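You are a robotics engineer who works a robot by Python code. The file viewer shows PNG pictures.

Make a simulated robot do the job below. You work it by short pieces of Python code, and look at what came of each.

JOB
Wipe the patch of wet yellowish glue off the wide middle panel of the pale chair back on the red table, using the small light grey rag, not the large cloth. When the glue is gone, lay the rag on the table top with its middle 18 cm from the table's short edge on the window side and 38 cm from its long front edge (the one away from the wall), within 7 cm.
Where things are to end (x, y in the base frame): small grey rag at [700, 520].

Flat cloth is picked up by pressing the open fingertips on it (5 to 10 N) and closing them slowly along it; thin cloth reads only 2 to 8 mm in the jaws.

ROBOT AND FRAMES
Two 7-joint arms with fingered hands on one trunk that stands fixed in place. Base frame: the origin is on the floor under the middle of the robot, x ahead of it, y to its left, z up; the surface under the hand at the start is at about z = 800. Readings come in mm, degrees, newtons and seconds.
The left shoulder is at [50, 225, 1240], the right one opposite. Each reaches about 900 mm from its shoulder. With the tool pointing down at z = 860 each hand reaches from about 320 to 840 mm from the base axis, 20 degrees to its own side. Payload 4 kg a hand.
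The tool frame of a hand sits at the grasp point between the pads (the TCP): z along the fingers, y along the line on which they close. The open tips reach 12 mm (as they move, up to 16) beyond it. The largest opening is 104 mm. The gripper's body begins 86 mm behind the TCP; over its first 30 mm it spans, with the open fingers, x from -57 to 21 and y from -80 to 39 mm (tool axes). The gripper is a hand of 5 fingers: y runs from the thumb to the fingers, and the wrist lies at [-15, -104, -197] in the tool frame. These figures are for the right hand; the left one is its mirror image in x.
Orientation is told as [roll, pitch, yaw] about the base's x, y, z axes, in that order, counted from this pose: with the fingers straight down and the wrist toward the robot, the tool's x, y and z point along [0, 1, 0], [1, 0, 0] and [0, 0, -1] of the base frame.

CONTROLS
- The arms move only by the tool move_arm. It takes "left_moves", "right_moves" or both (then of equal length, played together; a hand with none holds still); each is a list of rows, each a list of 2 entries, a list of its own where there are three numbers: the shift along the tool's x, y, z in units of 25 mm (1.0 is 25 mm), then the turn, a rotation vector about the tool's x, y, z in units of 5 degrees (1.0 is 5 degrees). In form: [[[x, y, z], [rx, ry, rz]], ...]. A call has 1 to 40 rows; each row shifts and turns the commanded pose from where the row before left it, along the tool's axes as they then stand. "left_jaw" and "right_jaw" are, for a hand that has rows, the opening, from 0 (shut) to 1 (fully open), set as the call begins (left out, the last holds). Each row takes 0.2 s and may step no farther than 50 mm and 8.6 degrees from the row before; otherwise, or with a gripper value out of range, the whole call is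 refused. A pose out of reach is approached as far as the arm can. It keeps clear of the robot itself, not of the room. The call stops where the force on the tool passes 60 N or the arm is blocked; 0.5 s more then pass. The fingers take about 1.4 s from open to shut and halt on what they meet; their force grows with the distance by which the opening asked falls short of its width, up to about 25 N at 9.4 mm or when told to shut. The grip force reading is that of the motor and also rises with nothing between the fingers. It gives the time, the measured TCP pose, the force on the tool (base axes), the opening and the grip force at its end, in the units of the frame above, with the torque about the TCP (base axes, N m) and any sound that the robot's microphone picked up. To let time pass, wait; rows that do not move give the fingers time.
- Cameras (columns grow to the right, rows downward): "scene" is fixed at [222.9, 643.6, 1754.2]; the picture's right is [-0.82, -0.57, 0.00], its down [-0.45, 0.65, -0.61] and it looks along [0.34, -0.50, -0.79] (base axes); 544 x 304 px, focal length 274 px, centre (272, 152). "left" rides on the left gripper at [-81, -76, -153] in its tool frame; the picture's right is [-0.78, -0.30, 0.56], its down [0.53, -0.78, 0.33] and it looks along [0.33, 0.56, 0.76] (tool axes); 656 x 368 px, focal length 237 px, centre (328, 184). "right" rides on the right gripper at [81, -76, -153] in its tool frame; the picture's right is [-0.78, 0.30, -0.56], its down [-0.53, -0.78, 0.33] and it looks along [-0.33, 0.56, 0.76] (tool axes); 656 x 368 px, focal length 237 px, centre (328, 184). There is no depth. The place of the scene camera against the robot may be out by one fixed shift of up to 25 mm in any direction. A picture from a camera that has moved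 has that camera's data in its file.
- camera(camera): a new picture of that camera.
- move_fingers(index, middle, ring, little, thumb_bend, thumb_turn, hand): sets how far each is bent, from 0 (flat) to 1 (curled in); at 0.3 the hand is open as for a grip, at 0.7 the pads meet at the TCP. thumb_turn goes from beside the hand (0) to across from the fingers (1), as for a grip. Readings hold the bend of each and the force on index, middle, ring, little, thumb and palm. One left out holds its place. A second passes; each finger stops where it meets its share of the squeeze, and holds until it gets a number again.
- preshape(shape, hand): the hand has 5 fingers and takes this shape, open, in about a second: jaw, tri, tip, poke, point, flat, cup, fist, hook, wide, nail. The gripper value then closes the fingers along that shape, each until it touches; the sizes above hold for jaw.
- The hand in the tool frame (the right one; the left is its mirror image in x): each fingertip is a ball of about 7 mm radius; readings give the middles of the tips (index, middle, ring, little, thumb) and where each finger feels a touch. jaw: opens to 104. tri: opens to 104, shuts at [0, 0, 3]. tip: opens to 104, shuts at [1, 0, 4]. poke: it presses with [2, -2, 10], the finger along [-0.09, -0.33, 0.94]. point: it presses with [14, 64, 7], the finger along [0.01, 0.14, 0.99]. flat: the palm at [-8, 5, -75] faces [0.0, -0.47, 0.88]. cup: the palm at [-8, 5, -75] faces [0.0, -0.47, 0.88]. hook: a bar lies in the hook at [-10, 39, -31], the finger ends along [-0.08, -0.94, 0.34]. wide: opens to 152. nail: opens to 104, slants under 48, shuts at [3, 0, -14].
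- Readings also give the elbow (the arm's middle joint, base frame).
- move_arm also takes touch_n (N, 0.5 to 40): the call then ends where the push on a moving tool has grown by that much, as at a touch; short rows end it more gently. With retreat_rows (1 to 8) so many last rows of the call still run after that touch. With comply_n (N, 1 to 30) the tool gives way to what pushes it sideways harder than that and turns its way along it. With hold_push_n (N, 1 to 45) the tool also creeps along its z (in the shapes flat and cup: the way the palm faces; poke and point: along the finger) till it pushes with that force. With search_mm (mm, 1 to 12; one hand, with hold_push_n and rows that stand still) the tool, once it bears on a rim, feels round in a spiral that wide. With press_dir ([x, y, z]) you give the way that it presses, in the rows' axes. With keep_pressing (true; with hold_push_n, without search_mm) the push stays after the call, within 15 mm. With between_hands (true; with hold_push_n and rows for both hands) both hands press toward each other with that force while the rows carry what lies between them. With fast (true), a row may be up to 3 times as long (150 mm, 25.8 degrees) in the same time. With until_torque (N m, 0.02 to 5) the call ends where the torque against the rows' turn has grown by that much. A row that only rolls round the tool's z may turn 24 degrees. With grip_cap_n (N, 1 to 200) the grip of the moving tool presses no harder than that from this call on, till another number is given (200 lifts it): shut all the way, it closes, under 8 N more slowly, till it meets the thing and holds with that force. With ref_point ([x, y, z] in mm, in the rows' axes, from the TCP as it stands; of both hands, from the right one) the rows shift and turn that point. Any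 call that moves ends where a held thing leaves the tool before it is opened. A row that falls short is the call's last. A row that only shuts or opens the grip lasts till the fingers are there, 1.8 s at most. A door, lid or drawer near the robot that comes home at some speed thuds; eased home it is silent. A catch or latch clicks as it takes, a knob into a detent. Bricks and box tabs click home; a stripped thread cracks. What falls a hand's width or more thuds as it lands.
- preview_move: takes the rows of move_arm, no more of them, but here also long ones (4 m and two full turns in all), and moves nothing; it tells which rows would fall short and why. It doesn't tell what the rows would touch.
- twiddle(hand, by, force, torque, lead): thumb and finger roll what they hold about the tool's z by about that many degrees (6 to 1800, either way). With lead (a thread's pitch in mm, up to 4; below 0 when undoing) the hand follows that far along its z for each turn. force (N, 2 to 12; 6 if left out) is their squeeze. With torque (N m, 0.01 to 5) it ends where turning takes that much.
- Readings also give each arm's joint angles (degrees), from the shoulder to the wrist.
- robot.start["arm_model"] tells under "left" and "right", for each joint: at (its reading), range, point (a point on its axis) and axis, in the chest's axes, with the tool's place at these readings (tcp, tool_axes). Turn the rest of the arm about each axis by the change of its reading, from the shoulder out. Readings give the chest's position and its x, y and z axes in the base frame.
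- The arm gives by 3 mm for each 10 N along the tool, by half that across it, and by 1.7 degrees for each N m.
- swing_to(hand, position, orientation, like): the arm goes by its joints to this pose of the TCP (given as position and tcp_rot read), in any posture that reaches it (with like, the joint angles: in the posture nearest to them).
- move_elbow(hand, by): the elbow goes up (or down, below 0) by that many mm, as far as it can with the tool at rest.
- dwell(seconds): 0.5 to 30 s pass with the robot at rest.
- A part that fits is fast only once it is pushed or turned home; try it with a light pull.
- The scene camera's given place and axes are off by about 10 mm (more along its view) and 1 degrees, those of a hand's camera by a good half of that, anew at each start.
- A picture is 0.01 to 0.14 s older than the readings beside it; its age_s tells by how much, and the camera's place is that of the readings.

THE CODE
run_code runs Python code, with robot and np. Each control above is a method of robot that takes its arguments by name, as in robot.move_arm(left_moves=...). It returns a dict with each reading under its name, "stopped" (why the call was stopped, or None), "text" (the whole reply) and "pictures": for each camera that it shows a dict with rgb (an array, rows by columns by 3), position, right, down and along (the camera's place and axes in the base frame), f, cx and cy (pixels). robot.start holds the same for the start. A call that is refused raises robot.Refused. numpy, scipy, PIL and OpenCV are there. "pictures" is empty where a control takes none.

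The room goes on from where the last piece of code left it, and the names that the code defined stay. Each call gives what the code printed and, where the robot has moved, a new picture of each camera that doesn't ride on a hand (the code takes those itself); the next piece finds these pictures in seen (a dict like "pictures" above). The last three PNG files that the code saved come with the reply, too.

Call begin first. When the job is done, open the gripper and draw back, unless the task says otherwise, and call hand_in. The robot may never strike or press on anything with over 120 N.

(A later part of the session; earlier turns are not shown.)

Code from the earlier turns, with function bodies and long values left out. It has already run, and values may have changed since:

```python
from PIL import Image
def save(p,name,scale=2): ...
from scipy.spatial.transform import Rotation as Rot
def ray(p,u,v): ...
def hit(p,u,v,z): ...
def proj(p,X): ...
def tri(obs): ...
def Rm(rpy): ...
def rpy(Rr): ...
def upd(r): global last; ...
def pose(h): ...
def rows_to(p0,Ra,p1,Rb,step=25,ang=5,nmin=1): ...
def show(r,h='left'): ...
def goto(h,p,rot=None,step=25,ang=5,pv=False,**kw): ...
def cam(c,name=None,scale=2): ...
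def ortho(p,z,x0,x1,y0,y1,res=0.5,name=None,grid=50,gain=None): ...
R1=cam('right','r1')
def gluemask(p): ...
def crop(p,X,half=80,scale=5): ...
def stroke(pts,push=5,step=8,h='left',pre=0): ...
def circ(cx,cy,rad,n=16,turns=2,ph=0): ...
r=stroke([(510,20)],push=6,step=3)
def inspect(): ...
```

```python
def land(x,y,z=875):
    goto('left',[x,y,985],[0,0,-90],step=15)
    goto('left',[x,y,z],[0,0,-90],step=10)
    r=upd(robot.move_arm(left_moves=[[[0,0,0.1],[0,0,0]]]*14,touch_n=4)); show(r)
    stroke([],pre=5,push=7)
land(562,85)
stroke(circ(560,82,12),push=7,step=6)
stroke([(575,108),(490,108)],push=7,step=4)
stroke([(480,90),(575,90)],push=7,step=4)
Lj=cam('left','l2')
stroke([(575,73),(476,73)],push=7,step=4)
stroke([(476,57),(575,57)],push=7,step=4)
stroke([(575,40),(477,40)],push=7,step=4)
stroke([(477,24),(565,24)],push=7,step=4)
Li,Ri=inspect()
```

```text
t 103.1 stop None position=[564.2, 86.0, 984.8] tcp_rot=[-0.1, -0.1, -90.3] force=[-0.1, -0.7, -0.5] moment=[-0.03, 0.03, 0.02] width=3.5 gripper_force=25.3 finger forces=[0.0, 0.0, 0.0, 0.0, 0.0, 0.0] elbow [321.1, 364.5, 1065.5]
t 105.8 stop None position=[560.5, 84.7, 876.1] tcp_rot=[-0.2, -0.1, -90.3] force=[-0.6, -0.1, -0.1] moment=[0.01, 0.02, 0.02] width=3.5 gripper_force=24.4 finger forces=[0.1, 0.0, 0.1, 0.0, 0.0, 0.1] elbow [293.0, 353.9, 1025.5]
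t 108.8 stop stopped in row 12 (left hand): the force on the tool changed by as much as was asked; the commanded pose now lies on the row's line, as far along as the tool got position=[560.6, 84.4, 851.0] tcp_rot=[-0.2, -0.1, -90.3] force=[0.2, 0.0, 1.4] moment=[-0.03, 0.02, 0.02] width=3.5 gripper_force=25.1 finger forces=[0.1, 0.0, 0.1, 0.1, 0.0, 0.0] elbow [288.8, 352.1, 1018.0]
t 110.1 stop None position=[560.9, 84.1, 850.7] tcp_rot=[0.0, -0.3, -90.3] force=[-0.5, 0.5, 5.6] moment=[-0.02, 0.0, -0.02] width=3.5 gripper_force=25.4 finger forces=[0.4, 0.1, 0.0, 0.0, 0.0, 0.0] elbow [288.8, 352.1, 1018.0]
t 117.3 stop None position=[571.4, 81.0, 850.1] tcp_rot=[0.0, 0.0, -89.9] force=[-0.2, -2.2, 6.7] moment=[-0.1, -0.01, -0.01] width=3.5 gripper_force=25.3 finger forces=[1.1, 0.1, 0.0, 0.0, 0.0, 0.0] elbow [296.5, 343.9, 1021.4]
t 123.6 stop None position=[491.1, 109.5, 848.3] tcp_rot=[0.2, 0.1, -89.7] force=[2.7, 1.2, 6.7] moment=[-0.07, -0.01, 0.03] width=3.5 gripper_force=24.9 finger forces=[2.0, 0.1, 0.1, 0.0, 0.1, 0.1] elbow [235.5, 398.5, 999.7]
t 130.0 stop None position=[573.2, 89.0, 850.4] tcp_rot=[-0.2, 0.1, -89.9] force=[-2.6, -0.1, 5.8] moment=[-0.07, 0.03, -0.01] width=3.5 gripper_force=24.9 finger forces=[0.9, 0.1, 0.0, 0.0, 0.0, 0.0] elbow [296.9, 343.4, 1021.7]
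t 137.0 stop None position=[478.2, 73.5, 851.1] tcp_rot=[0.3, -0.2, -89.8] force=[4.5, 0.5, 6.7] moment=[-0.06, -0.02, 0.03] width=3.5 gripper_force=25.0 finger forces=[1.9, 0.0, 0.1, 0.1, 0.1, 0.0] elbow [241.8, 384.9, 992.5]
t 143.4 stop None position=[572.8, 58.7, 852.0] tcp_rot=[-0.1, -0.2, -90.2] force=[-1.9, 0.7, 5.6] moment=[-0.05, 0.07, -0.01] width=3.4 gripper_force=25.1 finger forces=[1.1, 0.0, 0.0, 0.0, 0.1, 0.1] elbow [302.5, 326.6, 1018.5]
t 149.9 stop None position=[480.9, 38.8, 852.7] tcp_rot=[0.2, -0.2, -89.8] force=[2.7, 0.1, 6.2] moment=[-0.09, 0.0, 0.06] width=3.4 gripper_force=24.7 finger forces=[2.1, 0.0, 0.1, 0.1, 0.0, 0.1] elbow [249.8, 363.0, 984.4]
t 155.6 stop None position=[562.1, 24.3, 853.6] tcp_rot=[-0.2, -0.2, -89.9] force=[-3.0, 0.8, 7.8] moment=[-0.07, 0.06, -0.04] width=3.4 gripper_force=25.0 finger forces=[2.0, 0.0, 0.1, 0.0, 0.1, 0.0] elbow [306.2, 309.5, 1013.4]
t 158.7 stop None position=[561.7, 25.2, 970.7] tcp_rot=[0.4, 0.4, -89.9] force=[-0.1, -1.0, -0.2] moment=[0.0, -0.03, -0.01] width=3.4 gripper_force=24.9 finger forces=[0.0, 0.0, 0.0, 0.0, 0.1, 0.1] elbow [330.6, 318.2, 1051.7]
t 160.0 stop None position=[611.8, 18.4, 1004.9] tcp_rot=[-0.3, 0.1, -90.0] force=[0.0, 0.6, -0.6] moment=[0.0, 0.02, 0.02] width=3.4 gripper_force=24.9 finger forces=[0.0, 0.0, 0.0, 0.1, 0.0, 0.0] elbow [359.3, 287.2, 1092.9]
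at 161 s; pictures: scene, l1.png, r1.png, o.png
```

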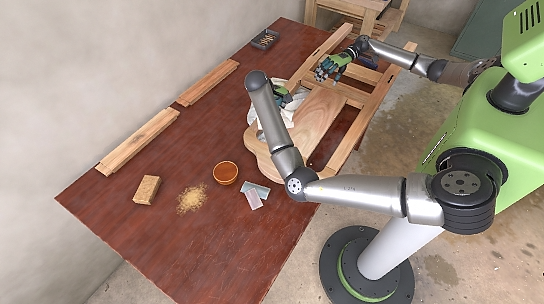

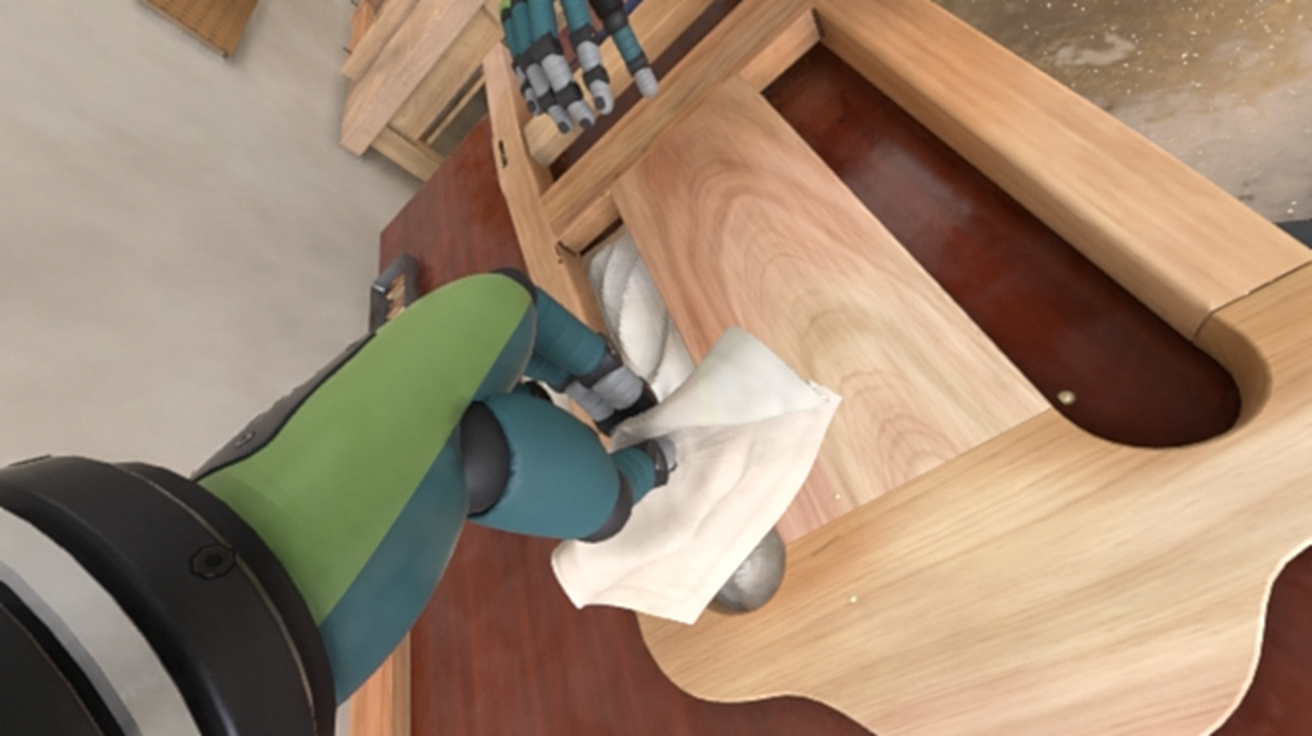

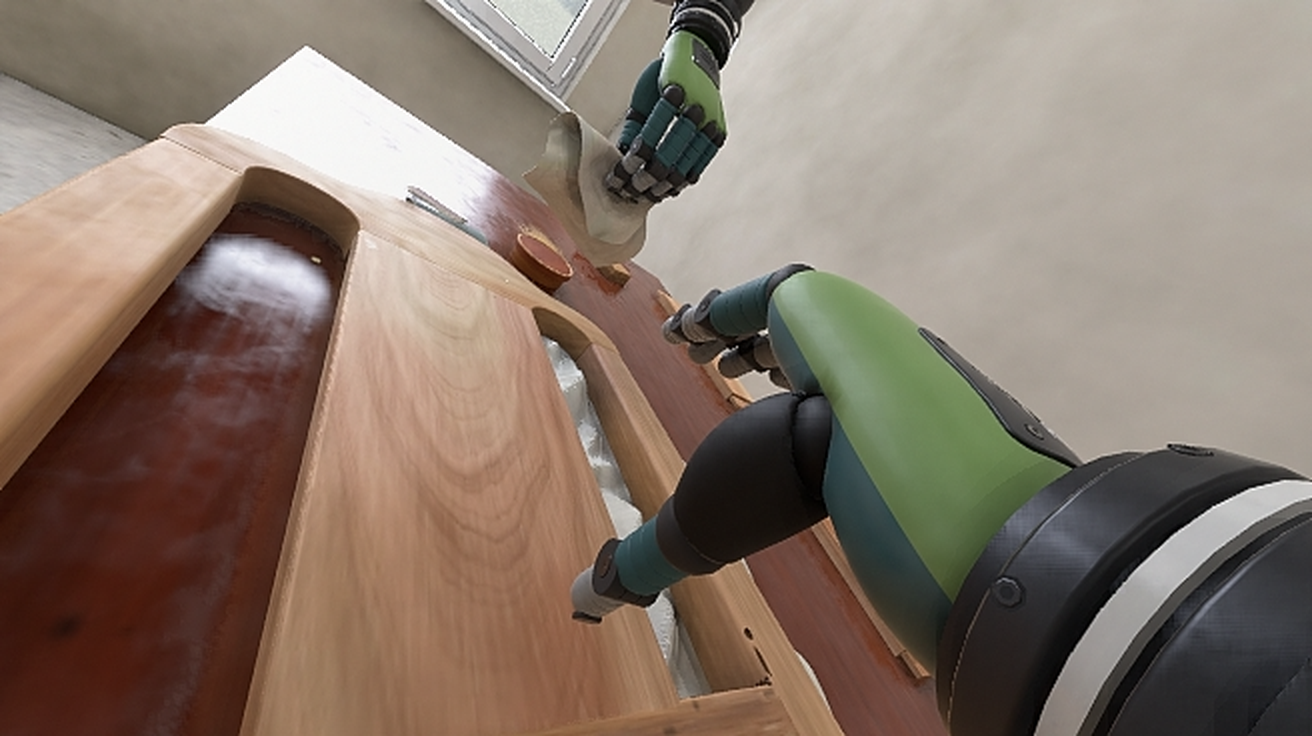

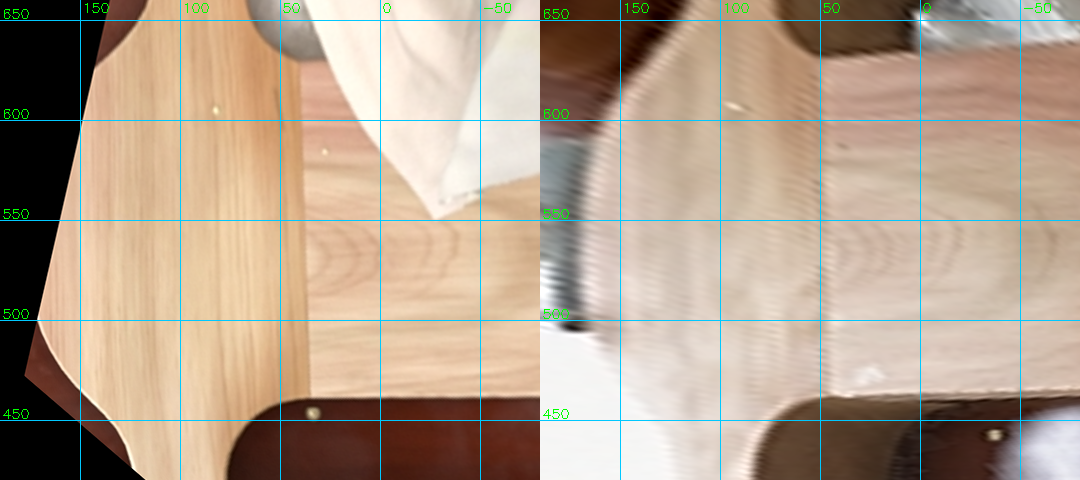

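```python
print('drop',tri([(Li,1067/2,398/2),(Ri,316/2,260/2)]))
land(600,88)
stroke(circ(600,86,8),push=7,step=6)
stroke([(585,60),(580,33)],push=7,step=3)
stroke(circ(580,32,8),push=7,step=6)
stroke([(560,5),(560,-45)],push=7,step=4)
stroke([(530,-45),(530,5)],push=7,step=4)
p0,_=pose('left'); goto('left',[p0[0],p0[1],975],[0,0,-90],step=10)
land(474,24)
stroke(circ(476,22,6),push=7,step=6)
stroke([(478,0),(510,0)],push=7,step=3)
Li,Ri=inspect()
```

```text
drop (array([445.1,  27.9, 809.5]), [0.7, 0.5])
t 162.3 stop None position=[599.1, 88.5, 985.0] tcp_rot=[-0.2, 0.0, -90.0] force=[-0.4, -0.1, 0.0] moment=[-0.03, 0.02, -0.01] width=3.4 gripper_force=25.4 finger forces=[0.0, 0.0, 0.0, 0.0, 0.1, 0.0] elbow [334.1, 339.8, 1073.4]
t 165.1 stop None position=[600.7, 88.9, 874.9] tcp_rot=[0.6, 0.1, -90.1] force=[-0.6, 0.8, -0.2] moment=[-0.05, 0.0, -0.01] width=3.4 gripper_force=24.7 finger forces=[0.0, 0.0, 0.0, 0.0, 0.1, 0.0] elbow [312.5, 328.1, 1032.6]
t 168.0 stop stopped in row 12 (left hand): the force on the tool changed by as much as was asked; the commanded pose now lies on the row's line, as far along as the tool got position=[599.8, 87.2, 849.9] tcp_rot=[0.6, 0.1, -90.1] force=[0.8, -0.4, 1.7] moment=[-0.01, -0.03, -0.02] width=3.4 gripper_force=25.0 finger forces=[0.0, 0.0, 0.0, 0.1, 0.0, 0.0] elbow [310.4, 323.2, 1027.2]
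t 169.1 stop None position=[599.8, 87.1, 849.6] tcp_rot=[0.7, -0.3, -90.1] force=[-0.6, -0.3, 7.6] moment=[-0.09, 0.02, 0.03] width=3.4 gripper_force=24.7 finger forces=[0.0, 0.0, 0.1, 0.0, 0.1, 0.0] elbow [310.9, 325.5, 1028.8]
t 176.4 stop None position=[609.4, 86.4, 851.0] tcp_rot=[0.3, -0.2, -90.1] force=[0.0, -1.0, 5.2] moment=[-0.09, 0.04, -0.04] width=2.2 gripper_force=25.4 finger forces=[0.1, 0.1, 0.0, 0.0, 0.1, 0.0] elbow [317.6, 314.8, 1031.2]
t 181.4 stop None position=[580.6, 35.4, 854.1] tcp_rot=[0.5, 0.0, -90.0] force=[0.4, 4.5, 8.8] moment=[-0.02, 0.02, -0.04] width=2.2 gripper_force=25.0 finger forces=[0.0, 0.0, 0.1, 0.0, 0.0, 0.0] elbow [309.8, 302.4, 1013.8]
t 188.5 stop None position=[587.7, 28.6, 853.7] tcp_rot=[0.4, -0.2, -90.1] force=[-1.3, -2.9, 6.2] moment=[-0.07, 0.03, -0.03] width=2.0 gripper_force=24.8 finger forces=[0.0, 0.0, 0.0, 0.1, 0.0, 0.0] elbow [317.2, 294.9, 1021.5]
t 193.6 stop None position=[559.5, -42.4, 858.5] tcp_rot=[0.5, -0.2, -90.1] force=[0.1, 3.3, 9.4] moment=[-0.08, 0.08, -0.05] width=2.2 gripper_force=25.0 finger forces=[0.1, 0.0, 0.1, 0.0, 0.0, 0.0] elbow [312.9, 258.8, 1010.2]
t 198.2 stop None position=[529.3, 2.7, 855.0] tcp_rot=[0.6, -0.2, -90.2] force=[0.8, -2.3, 6.7] moment=[-0.11, 0.07, -0.04] width=1.8 gripper_force=25.1 finger forces=[0.0, 0.1, 0.0, 0.1, 0.0, 0.1] elbow [286.1, 309.9, 994.7]
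t 201.0 stop None position=[529.0, 4.2, 971.2] tcp_rot=[-0.4, 0.1, -90.1] force=[-0.6, 0.6, -0.2] moment=[0.01, 0.03, -0.01] width=1.8 gripper_force=25.3 finger forces=[0.1, 0.2, 0.0, 0.0, 0.0, 0.1] elbow [318.5, 307.7, 1029.1]
t 202.4 stop None position=[474.7, 25.2, 985.4] tcp_rot=[0.1, 0.2, -90.0] force=[-0.5, -0.8, -0.8] moment=[0.01, 0.0, -0.03] width=1.8 gripper_force=24.9 finger forces=[0.0, 0.0, 0.1, 0.0, 0.2, 0.1] elbow [297.2, 341.9, 1019.0]
t 205.2 stop None position=[475.8, 24.0, 874.2] tcp_rot=[0.0, -0.1, -90.1] force=[0.3, -0.4, 0.5] moment=[-0.04, -0.02, -0.02] width=1.8 gripper_force=24.7 finger forces=[0.1, 0.1, 0.0, 0.0, 0.0, 0.0] elbow [253.7, 345.9, 981.5]
t 207.9 stop stopped in row 11 (left hand): the force on the tool changed by as much as was asked; the commanded pose now lies on the row's line, as far along as the tool got position=[473.8, 22.4, 855.1] tcp_rot=[0.0, -0.2, -90.1] force=[-0.3, 0.2, 2.7] moment=[-0.02, -0.02, 0.02] width=1.8 gripper_force=25.2 finger forces=[0.0, 0.1, 0.0, 0.0, 0.0, 0.0] elbow [247.8, 344.7, 978.2]
t 209.1 stop None position=[473.9, 22.1, 854.6] tcp_rot=[0.3, -0.5, -90.0] force=[-1.1, 1.3, 8.3] moment=[-0.08, 0.04, -0.02] width=1.8 gripper_force=24.6 finger forces=[0.0, 0.0, 0.0, 0.1, 0.0, 0.1] elbow [247.8, 344.7, 978.2]
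t 216.3 stop None position=[482.2, 21.6, 854.5] tcp_rot=[0.3, -0.5, -90.0] force=[0.4, -0.8, 6.0] moment=[-0.1, 0.02, 0.0] width=1.8 gripper_force=25.1 finger forces=[0.0, 0.1, 0.0, 0.0, 0.1, 0.0] elbow [254.8, 343.1, 980.0]
t 220.4 stop None position=[509.6, 0.1, 855.8] tcp_rot=[0.1, -0.5, -90.1] force=[-3.3, 0.7, 5.8] moment=[-0.04, 0.05, -0.03] width=1.8 gripper_force=25.1 finger forces=[0.0, 0.0, 0.0, 0.0, 0.0, 0.1] elbow [275.0, 314.7, 988.4]
t 223.3 stop None position=[510.6, -0.3, 970.4] tcp_rot=[0.0, 0.2, -89.7] force=[0.1, -0.4, -0.6] moment=[0.0, 0.01, -0.02] width=1.8 gripper_force=25.1 finger forces=[0.0, 0.1, 0.1, 0.1, 0.1, 0.0] elbow [314.4, 316.1, 1024.5]
t 225.4 stop None position=[608.4, 19.9, 1005.4] tcp_rot=[-0.1, 0.2, -89.7] force=[-0.2, 0.5, -0.1] moment=[-0.05, 0.0, 0.0] width=1.8 gripper_force=25.1 finger forces=[0.0, 0.0, 0.0, 0.1, 0.0, 0.0] elbow [361.9, 285.0, 1085.1]
at 226 s; pictures: scene, l1.png, r1.png, o.png
```

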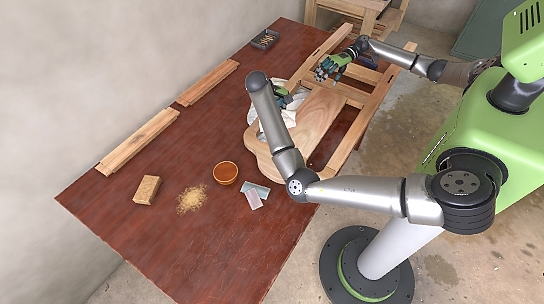

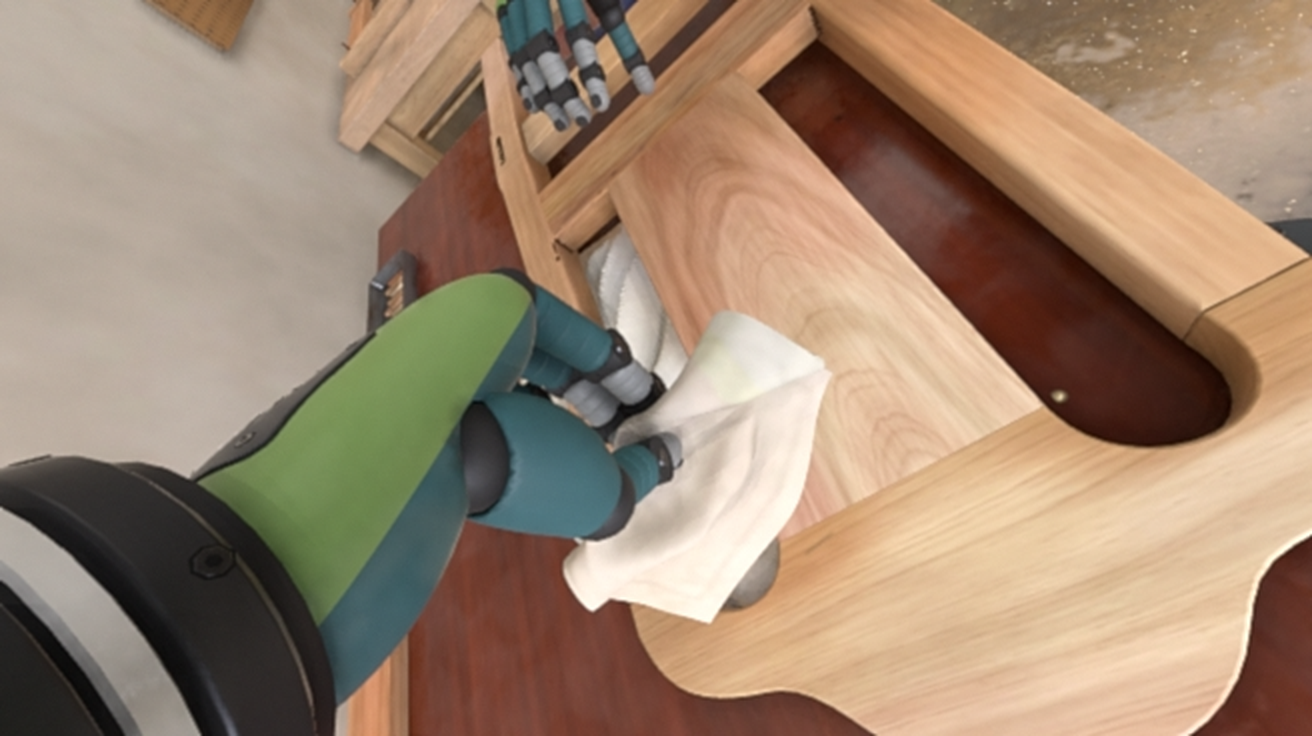

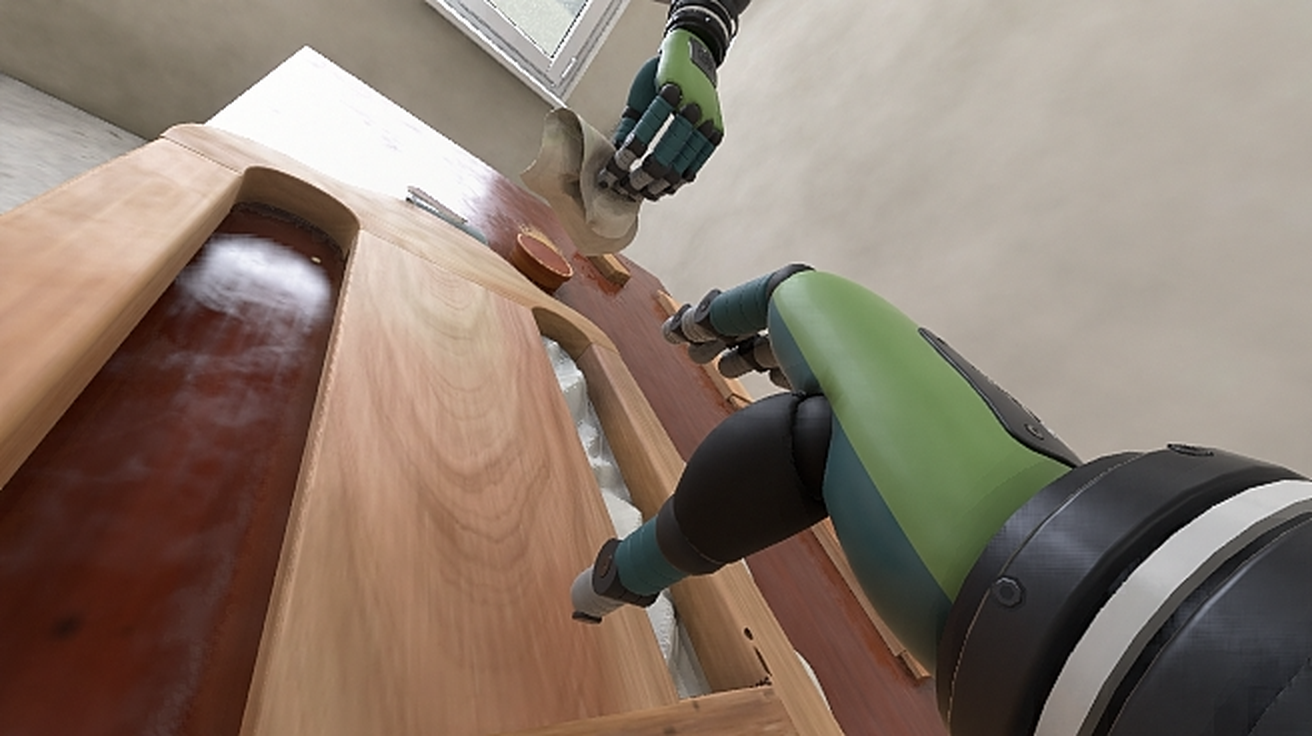

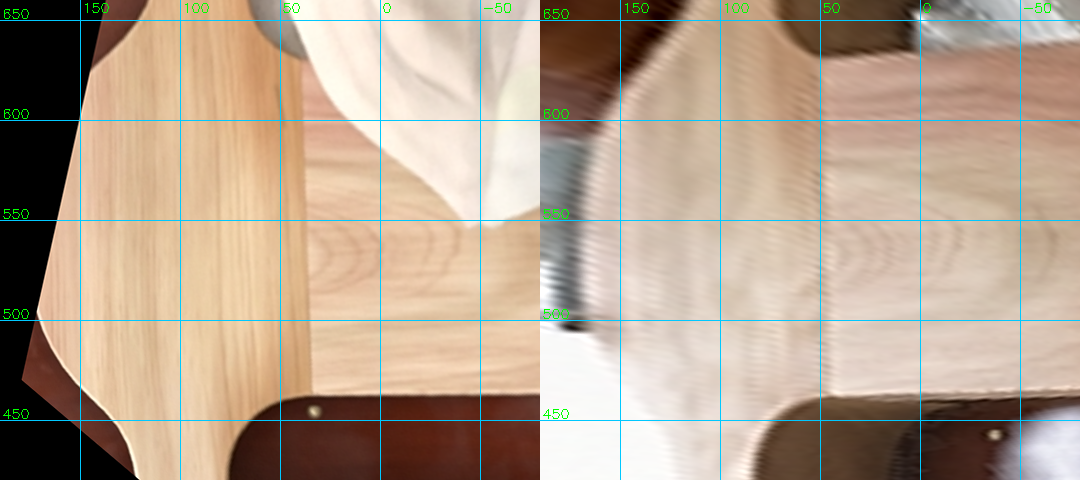

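```python
r=goto('left',[640,20,1090],[0,0,-90],step=15)
ims=[];RV=[]
for q in [(560,-380,960),(620,-380,960),(680,-380,960)]:
    r=goto('right',q,[0,-35,70])
    p=cam('right'); RV.append(p); ims.append(ortho(p,845,420,660,-120,190,res=0.6))
save(RV[1],'r1.png'); save(RV[2],'r2.png')
Image.fromarray(np.hstack(ims)).save('o.png')
```

```text
t 229.3 stop None position=[640.3, 21.1, 1090.9] tcp_rot=[0.1, 0.0, -90.3] force=[-0.2, -0.5, 0.2] moment=[0.06, 0.0, 0.0] width=1.8 gripper_force=24.7 finger forces=[0.0, 0.0, 0.1, 0.0, 0.0, 0.0] elbow [387.7, 260.5, 1149.6]
t 230.5 stop None position=[560.2, -378.3, 960.6] tcp_rot=[0.1, -35.0, 70.1] force=[-0.2, 0.5, 0.0] moment=[0.0, 0.03, 0.0] width=103.6 gripper_force=0.1 finger forces=[0.0, 0.0, 0.0, 0.0, 0.0, 0.1] elbow [184.6, -495.0, 1063.7]
t 231.7 stop None position=[620.4, -381.8, 960.1] tcp_rot=[0.2, -35.0, 70.1] force=[-0.6, 0.1, 0.8] moment=[-0.01, -0.02, 0.01] width=103.6 gripper_force=0.0 finger forces=[0.0, 0.0, 0.0, 0.1, 0.0, 0.0] elbow [259.2, -455.3, 1081.8]
t 232.9 stop None position=[662.6, -379.6, 959.6] tcp_rot=[-0.1, -35.2, 69.8] force=[0.1, -0.4, 0.5] moment=[-0.01, 0.08, -0.01] width=103.6 gripper_force=0.1 finger forces=[0.0, 0.0, 0.0, 0.0, 0.0, 0.0] elbow [340.3, -403.2, 1151.1]
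at 233 s; pictures: scene, r1.png, r2.png, o.png
```

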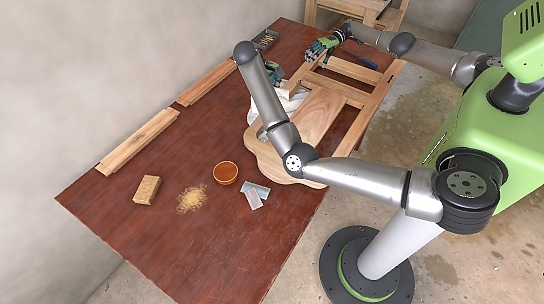

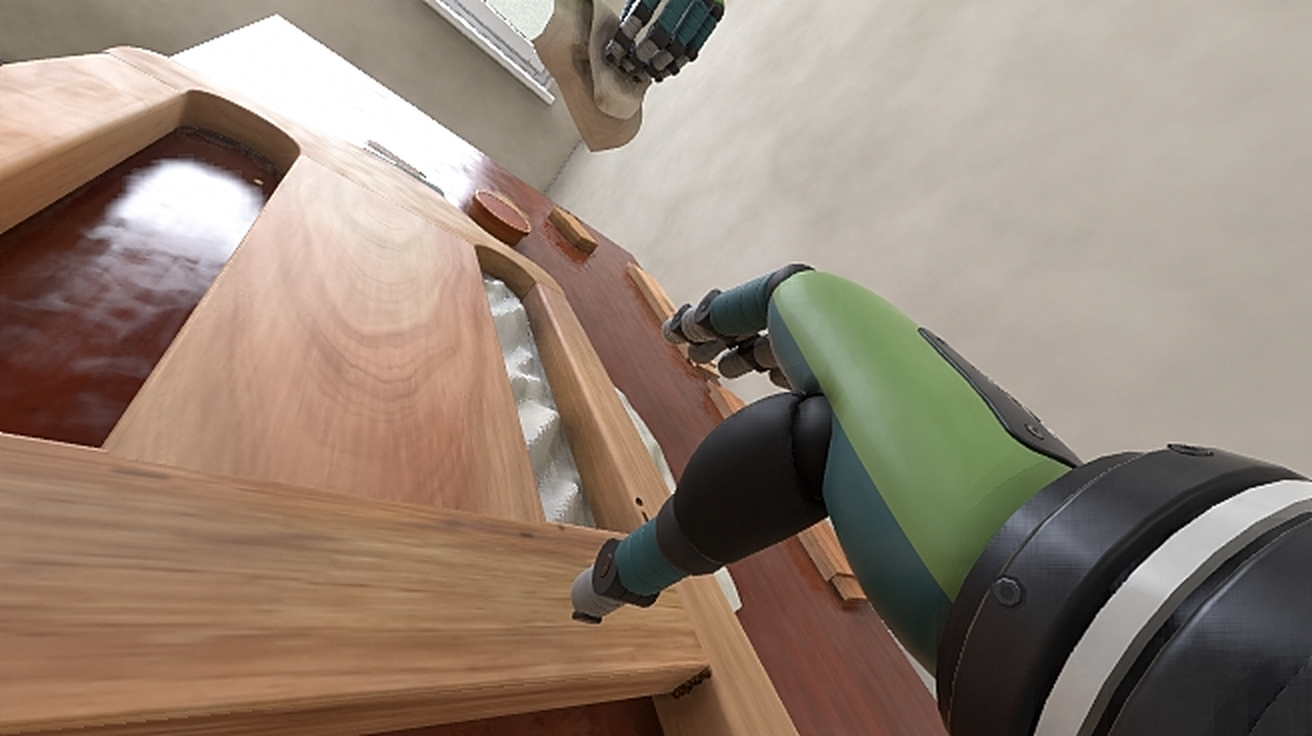

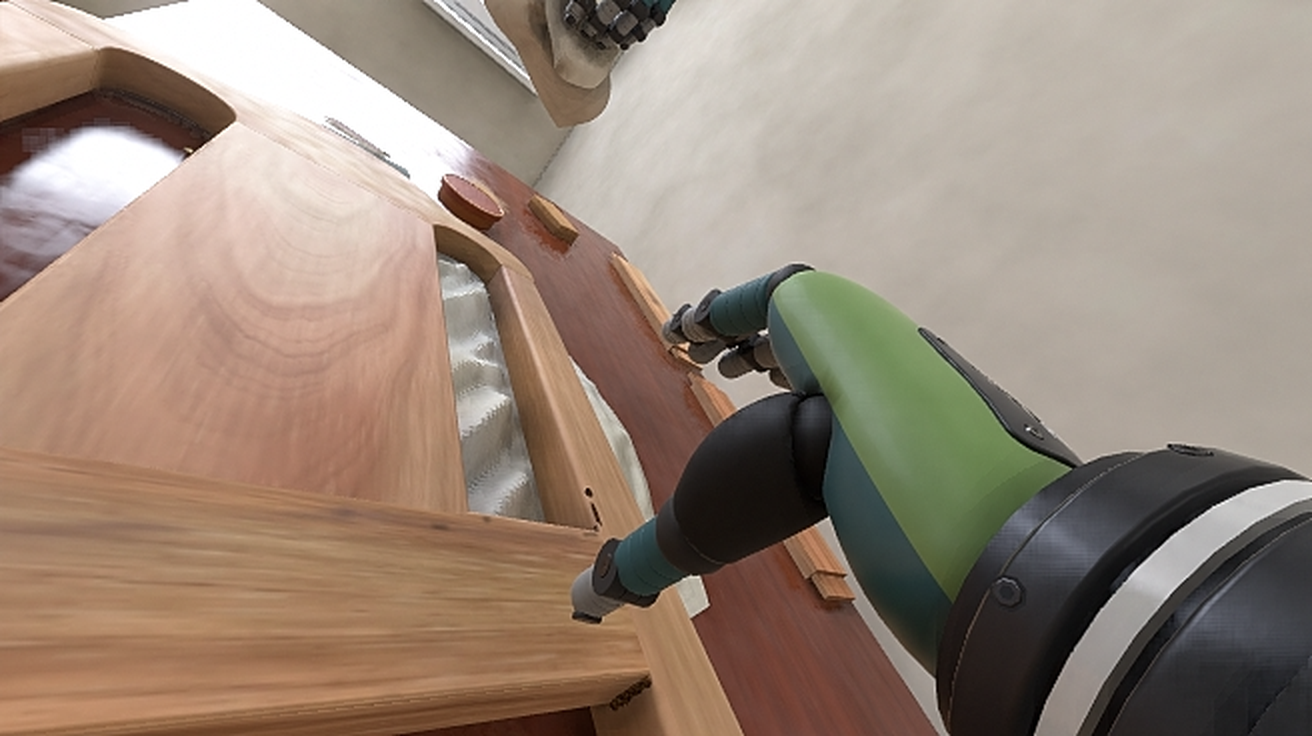

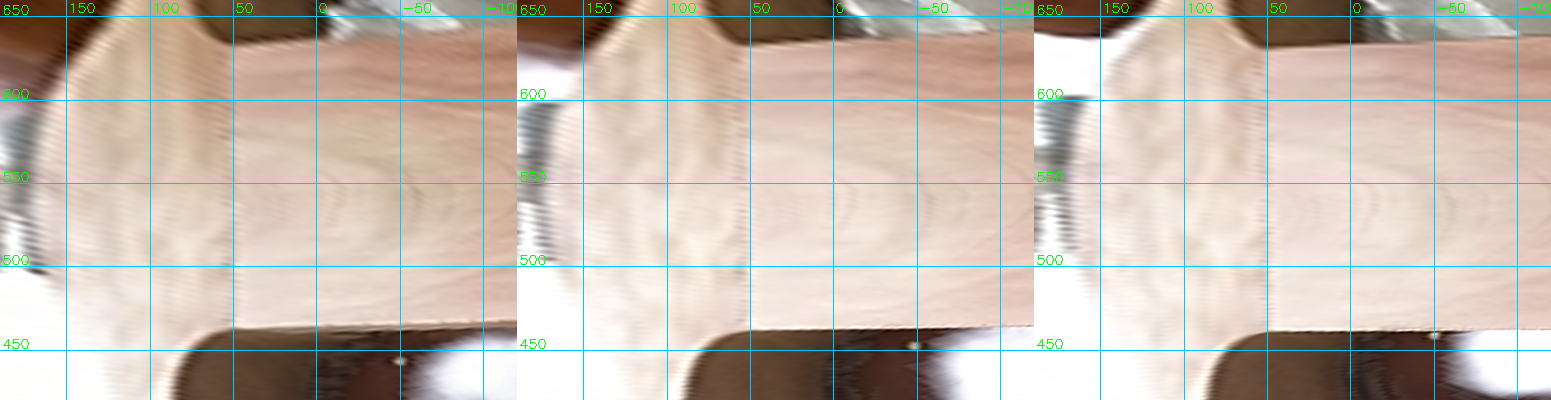

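```python
Lk=cam('left','l1')
r=goto('right',[560,-290,1000],[0,-35,70])
Rk=cam('right')
Image.fromarray(crop(Rk,[630,20,1060],70,6)).save('c.png')
r=goto('left',[520,200,1060],[0,0,-90],step=15)
r=goto('right',[560,-150,980],[0,0,10])
Rl=cam('right')
r=goto('right',[580,-70,980],[0,0,10])
Rm_=cam('right','r1')
Image.fromarray(np.hstack([ortho(R1,843,400,660,-120,190,res=0.6,grid=0),ortho(Rl,843,400,660,-120,190,res=0.6,grid=0),ortho(Rm_,843,400,660,-120,190,res=0.6,grid=0)])).save('o.png')
```

```text
t 235.5 stop None position=[560.8, -289.7, 1000.4] tcp_rot=[-0.2, -34.9, 70.1] force=[0.4, 0.2, -0.2] moment=[0.01, 0.01, -0.01] width=103.6 gripper_force=0.0 finger forces=[0.1, 0.0, 0.0, 0.1, 0.0, 0.0] elbow [181.8, -487.7, 1047.9]
t 238.9 stop None position=[521.1, 200.0, 1060.2] tcp_rot=[-0.3, 0.1, -90.3] force=[0.5, 0.1, 0.3] moment=[0.01, 0.0, -0.02] width=1.8 gripper_force=24.6 finger forces=[0.0, 0.0, 0.1, 0.0, 0.0, 0.1] elbow [287.7, 432.3, 1084.8]
t 242.2 stop None position=[561.3, -151.8, 979.1] tcp_rot=[-0.1, 0.0, 9.7] force=[0.5, -1.0, 0.2] moment=[0.0, 0.0, 0.03] width=103.6 gripper_force=0.0 finger forces=[0.1, 0.0, 0.1, 0.0, 0.0, 0.0] elbow [267.5, -422.4, 1051.2]
t 243.5 stop None position=[580.0, -68.7, 979.9] tcp_rot=[0.0, 0.1, 10.3] force=[-0.4, -0.2, -0.3] moment=[-0.02, -0.01, -0.02] width=103.6 gripper_force=0.0 finger forces=[0.0, 0.1, 0.0, 0.0, 0.1, 0.1] elbow [312.4, -357.4, 1049.6]
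at 244 s; pictures: scene, c.png, r1.png, o.png
```

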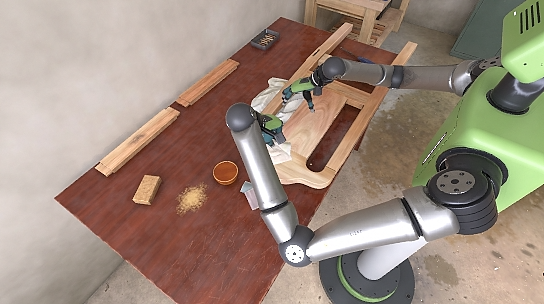

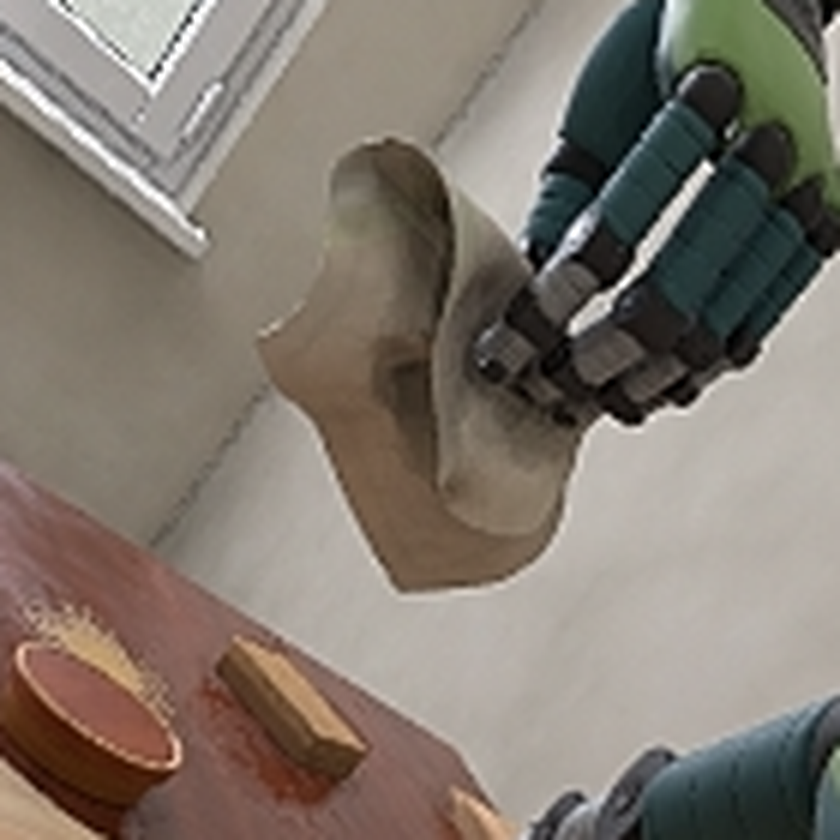

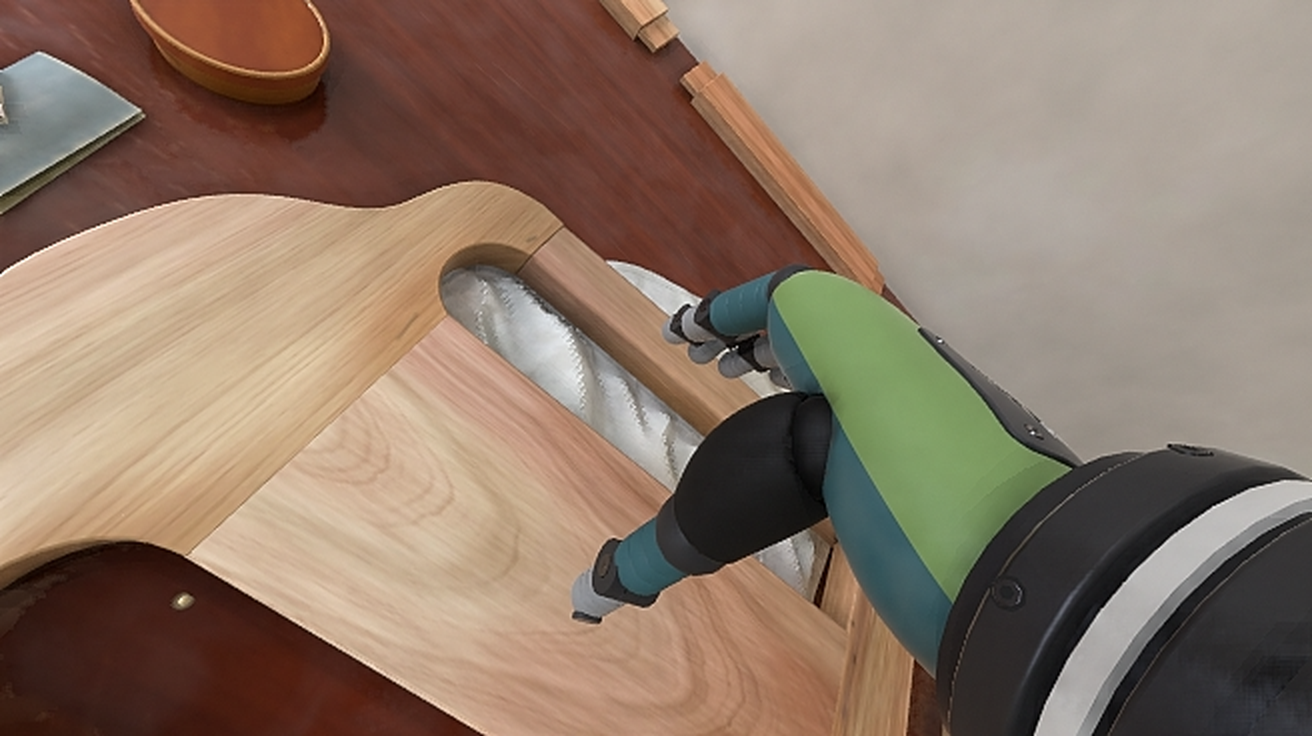

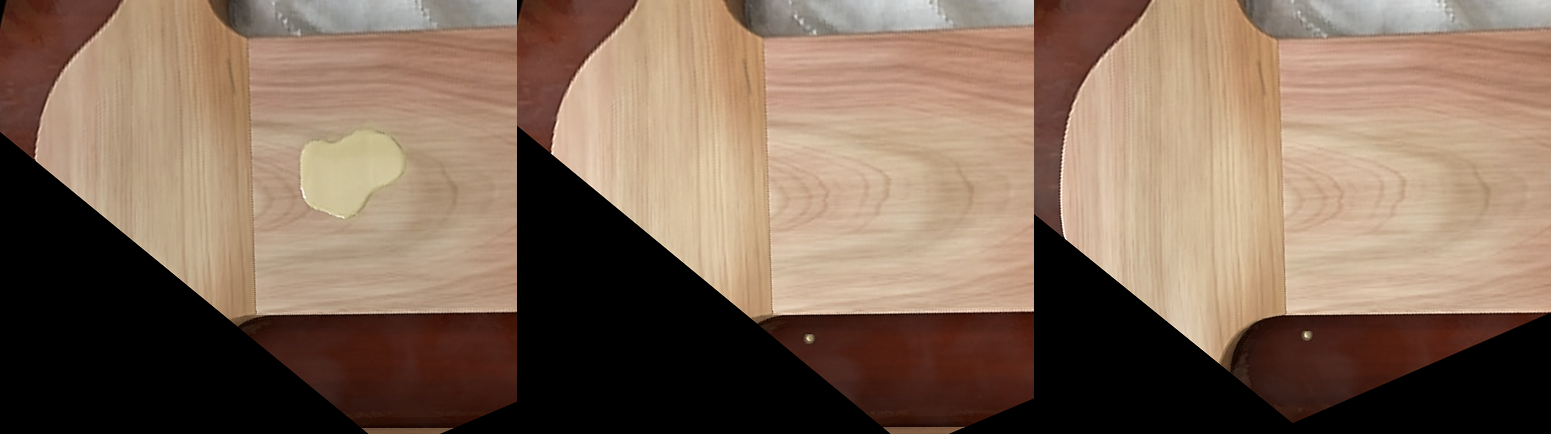

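```python
u,v=proj(Rk,[630,20,1060]); u=int(np.clip(u,70,656-70)); v=int(np.clip(v,70,368-70))
cu,cv_=u-70+400/6,v-70+590/6
save(Lk,'l1.png')
print(tri([(Rk,cu,cv_),(RV[1],590/2,150/2),(RV[2],558/2,126/2)]))
for c in [(712,622),(592,611),(565,570)]: print(c,tri([(Rk,cu,cv_),(Lk,c[0]/2,c[1]/2)]))
print('drop',tri([(Li,1059/2,396/2),(Rm_,182/2,601/2),(Ri,316/2,260/2)]),hit(Li,1059/2,396/2,801),hit(Rm_,182/2,601/2,801))
```

```text
(array([ 688.7,   77.1, 1006.9]), [0.5, 0.6, 0.5])
(712, 622) (array([ 685.1,   71.7, 1006.4]), [0.3, 0.6])
(592, 611) (array([ 703.6,   58.8, 1026.5]), [13.3, 29.8])
(565, 570) (array([ 698.5,   40.8, 1035.2]), [17.2, 37.0])
drop (array([449.1,  28.5, 809.8]), [2.3, 9.6, 3.4]) [445.02030647  24.77645023 801.        ] [454.51847664  31.16100682 801.        ]
at 244 s; pictures: l1.png
```

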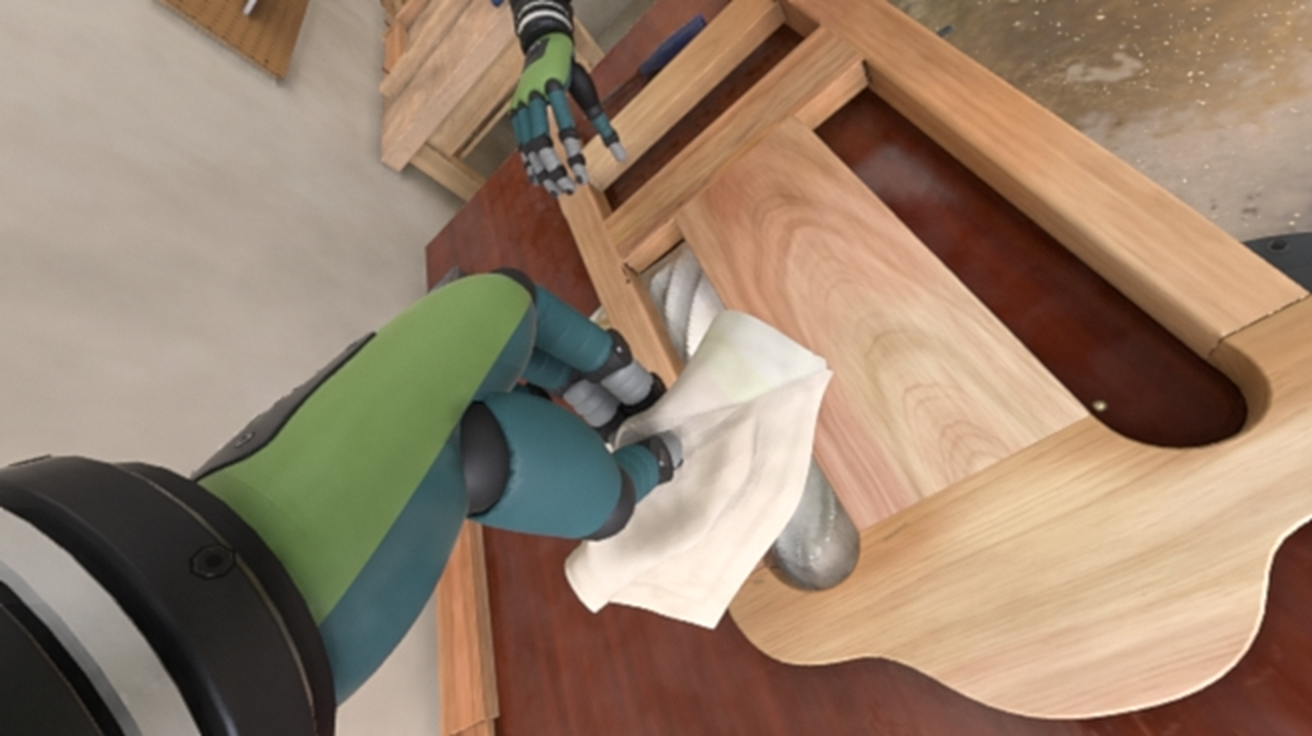

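```python
r=goto('right',[540,-300,990],[0,-35,70])
goto('left',[400,-26,890],[0,0,-90],pv=True)
Rt=Rot.from_euler('y',15,degrees=True).as_matrix()
Rd=Rt@Rm([0,0,-90]); off=Rt@np.array([46,53,-85.]); print(off,rpy(Rd))
tgt=np.array([446,26,800])-off; print(tgt)
goto('left',tgt,Rd,pv=True)
```

```text
t 247.0 stop None position=[539.1, -300.5, 991.5] tcp_rot=[-0.4, -35.2, 70.3] force=[0.2, 0.5, 0.1] moment=[-0.04, 0.02, 0.02] width=103.6 gripper_force=0.1 finger forces=[0.0, 0.0, 0.0, 0.0, 0.0, 0.0] elbow [155.0, -508.4, 1062.9]
every row is in reach
left fingertips at the last pose, as now bent (base frame): [[394.0, -36.0, 886.0], [411.0, -30.0, 888.0], [427.0, -28.0, 890.0], [443.0, -30.0, 902.0], [398.0, -25.0, 890.0]]
[ 22.43296918  53.         -94.00937131] [-15.   0. -90.]
[423.56703082 -27.         894.00937131]
every row is in reach
left fingertips at the last pose, as now bent (base frame): [[417.0, -37.0, 892.0], [434.0, -31.0, 890.0], [450.0, -29.0, 887.0], [468.0, -31.0, 895.0], [422.0, -26.0, 895.0]]
at 247 s; pictures: scene
```

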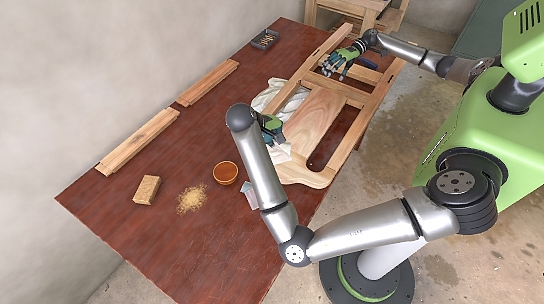

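```python
r=goto('left',tgt+[0,0,100],Rd,step=15)
r=goto('left',tgt+[0,0,40],Rd,step=8)
Lm=cam('left','l1'); Rn=cam('right','r1')
Image.fromarray(crop(Rn,[440,20,840],60,6)).save('c.png')
```

```text
t 250.7 stop None position=[423.6, -27.8, 992.9] tcp_rot=[-14.7, -0.3, -89.9] force=[-0.1, 0.7, -0.4] moment=[-0.01, 0.02, 0.01] width=1.7 gripper_force=25.0 finger forces=[0.1, 0.0, 0.0, 0.0, 0.1, 0.1] elbow [312.8, 314.5, 1027.2]
t 252.7 stop None position=[424.0, -26.7, 935.9] tcp_rot=[-15.1, 0.0, -89.8] force=[-0.6, -1.1, 0.0] moment=[0.04, 0.01, -0.01] width=1.7 gripper_force=24.7 finger forces=[0.1, 0.0, 0.0, 0.1, 0.0, 0.0] elbow [294.1, 319.7, 1008.3]
at 253 s; pictures: scene, l1.png, r1.png, c.png
```

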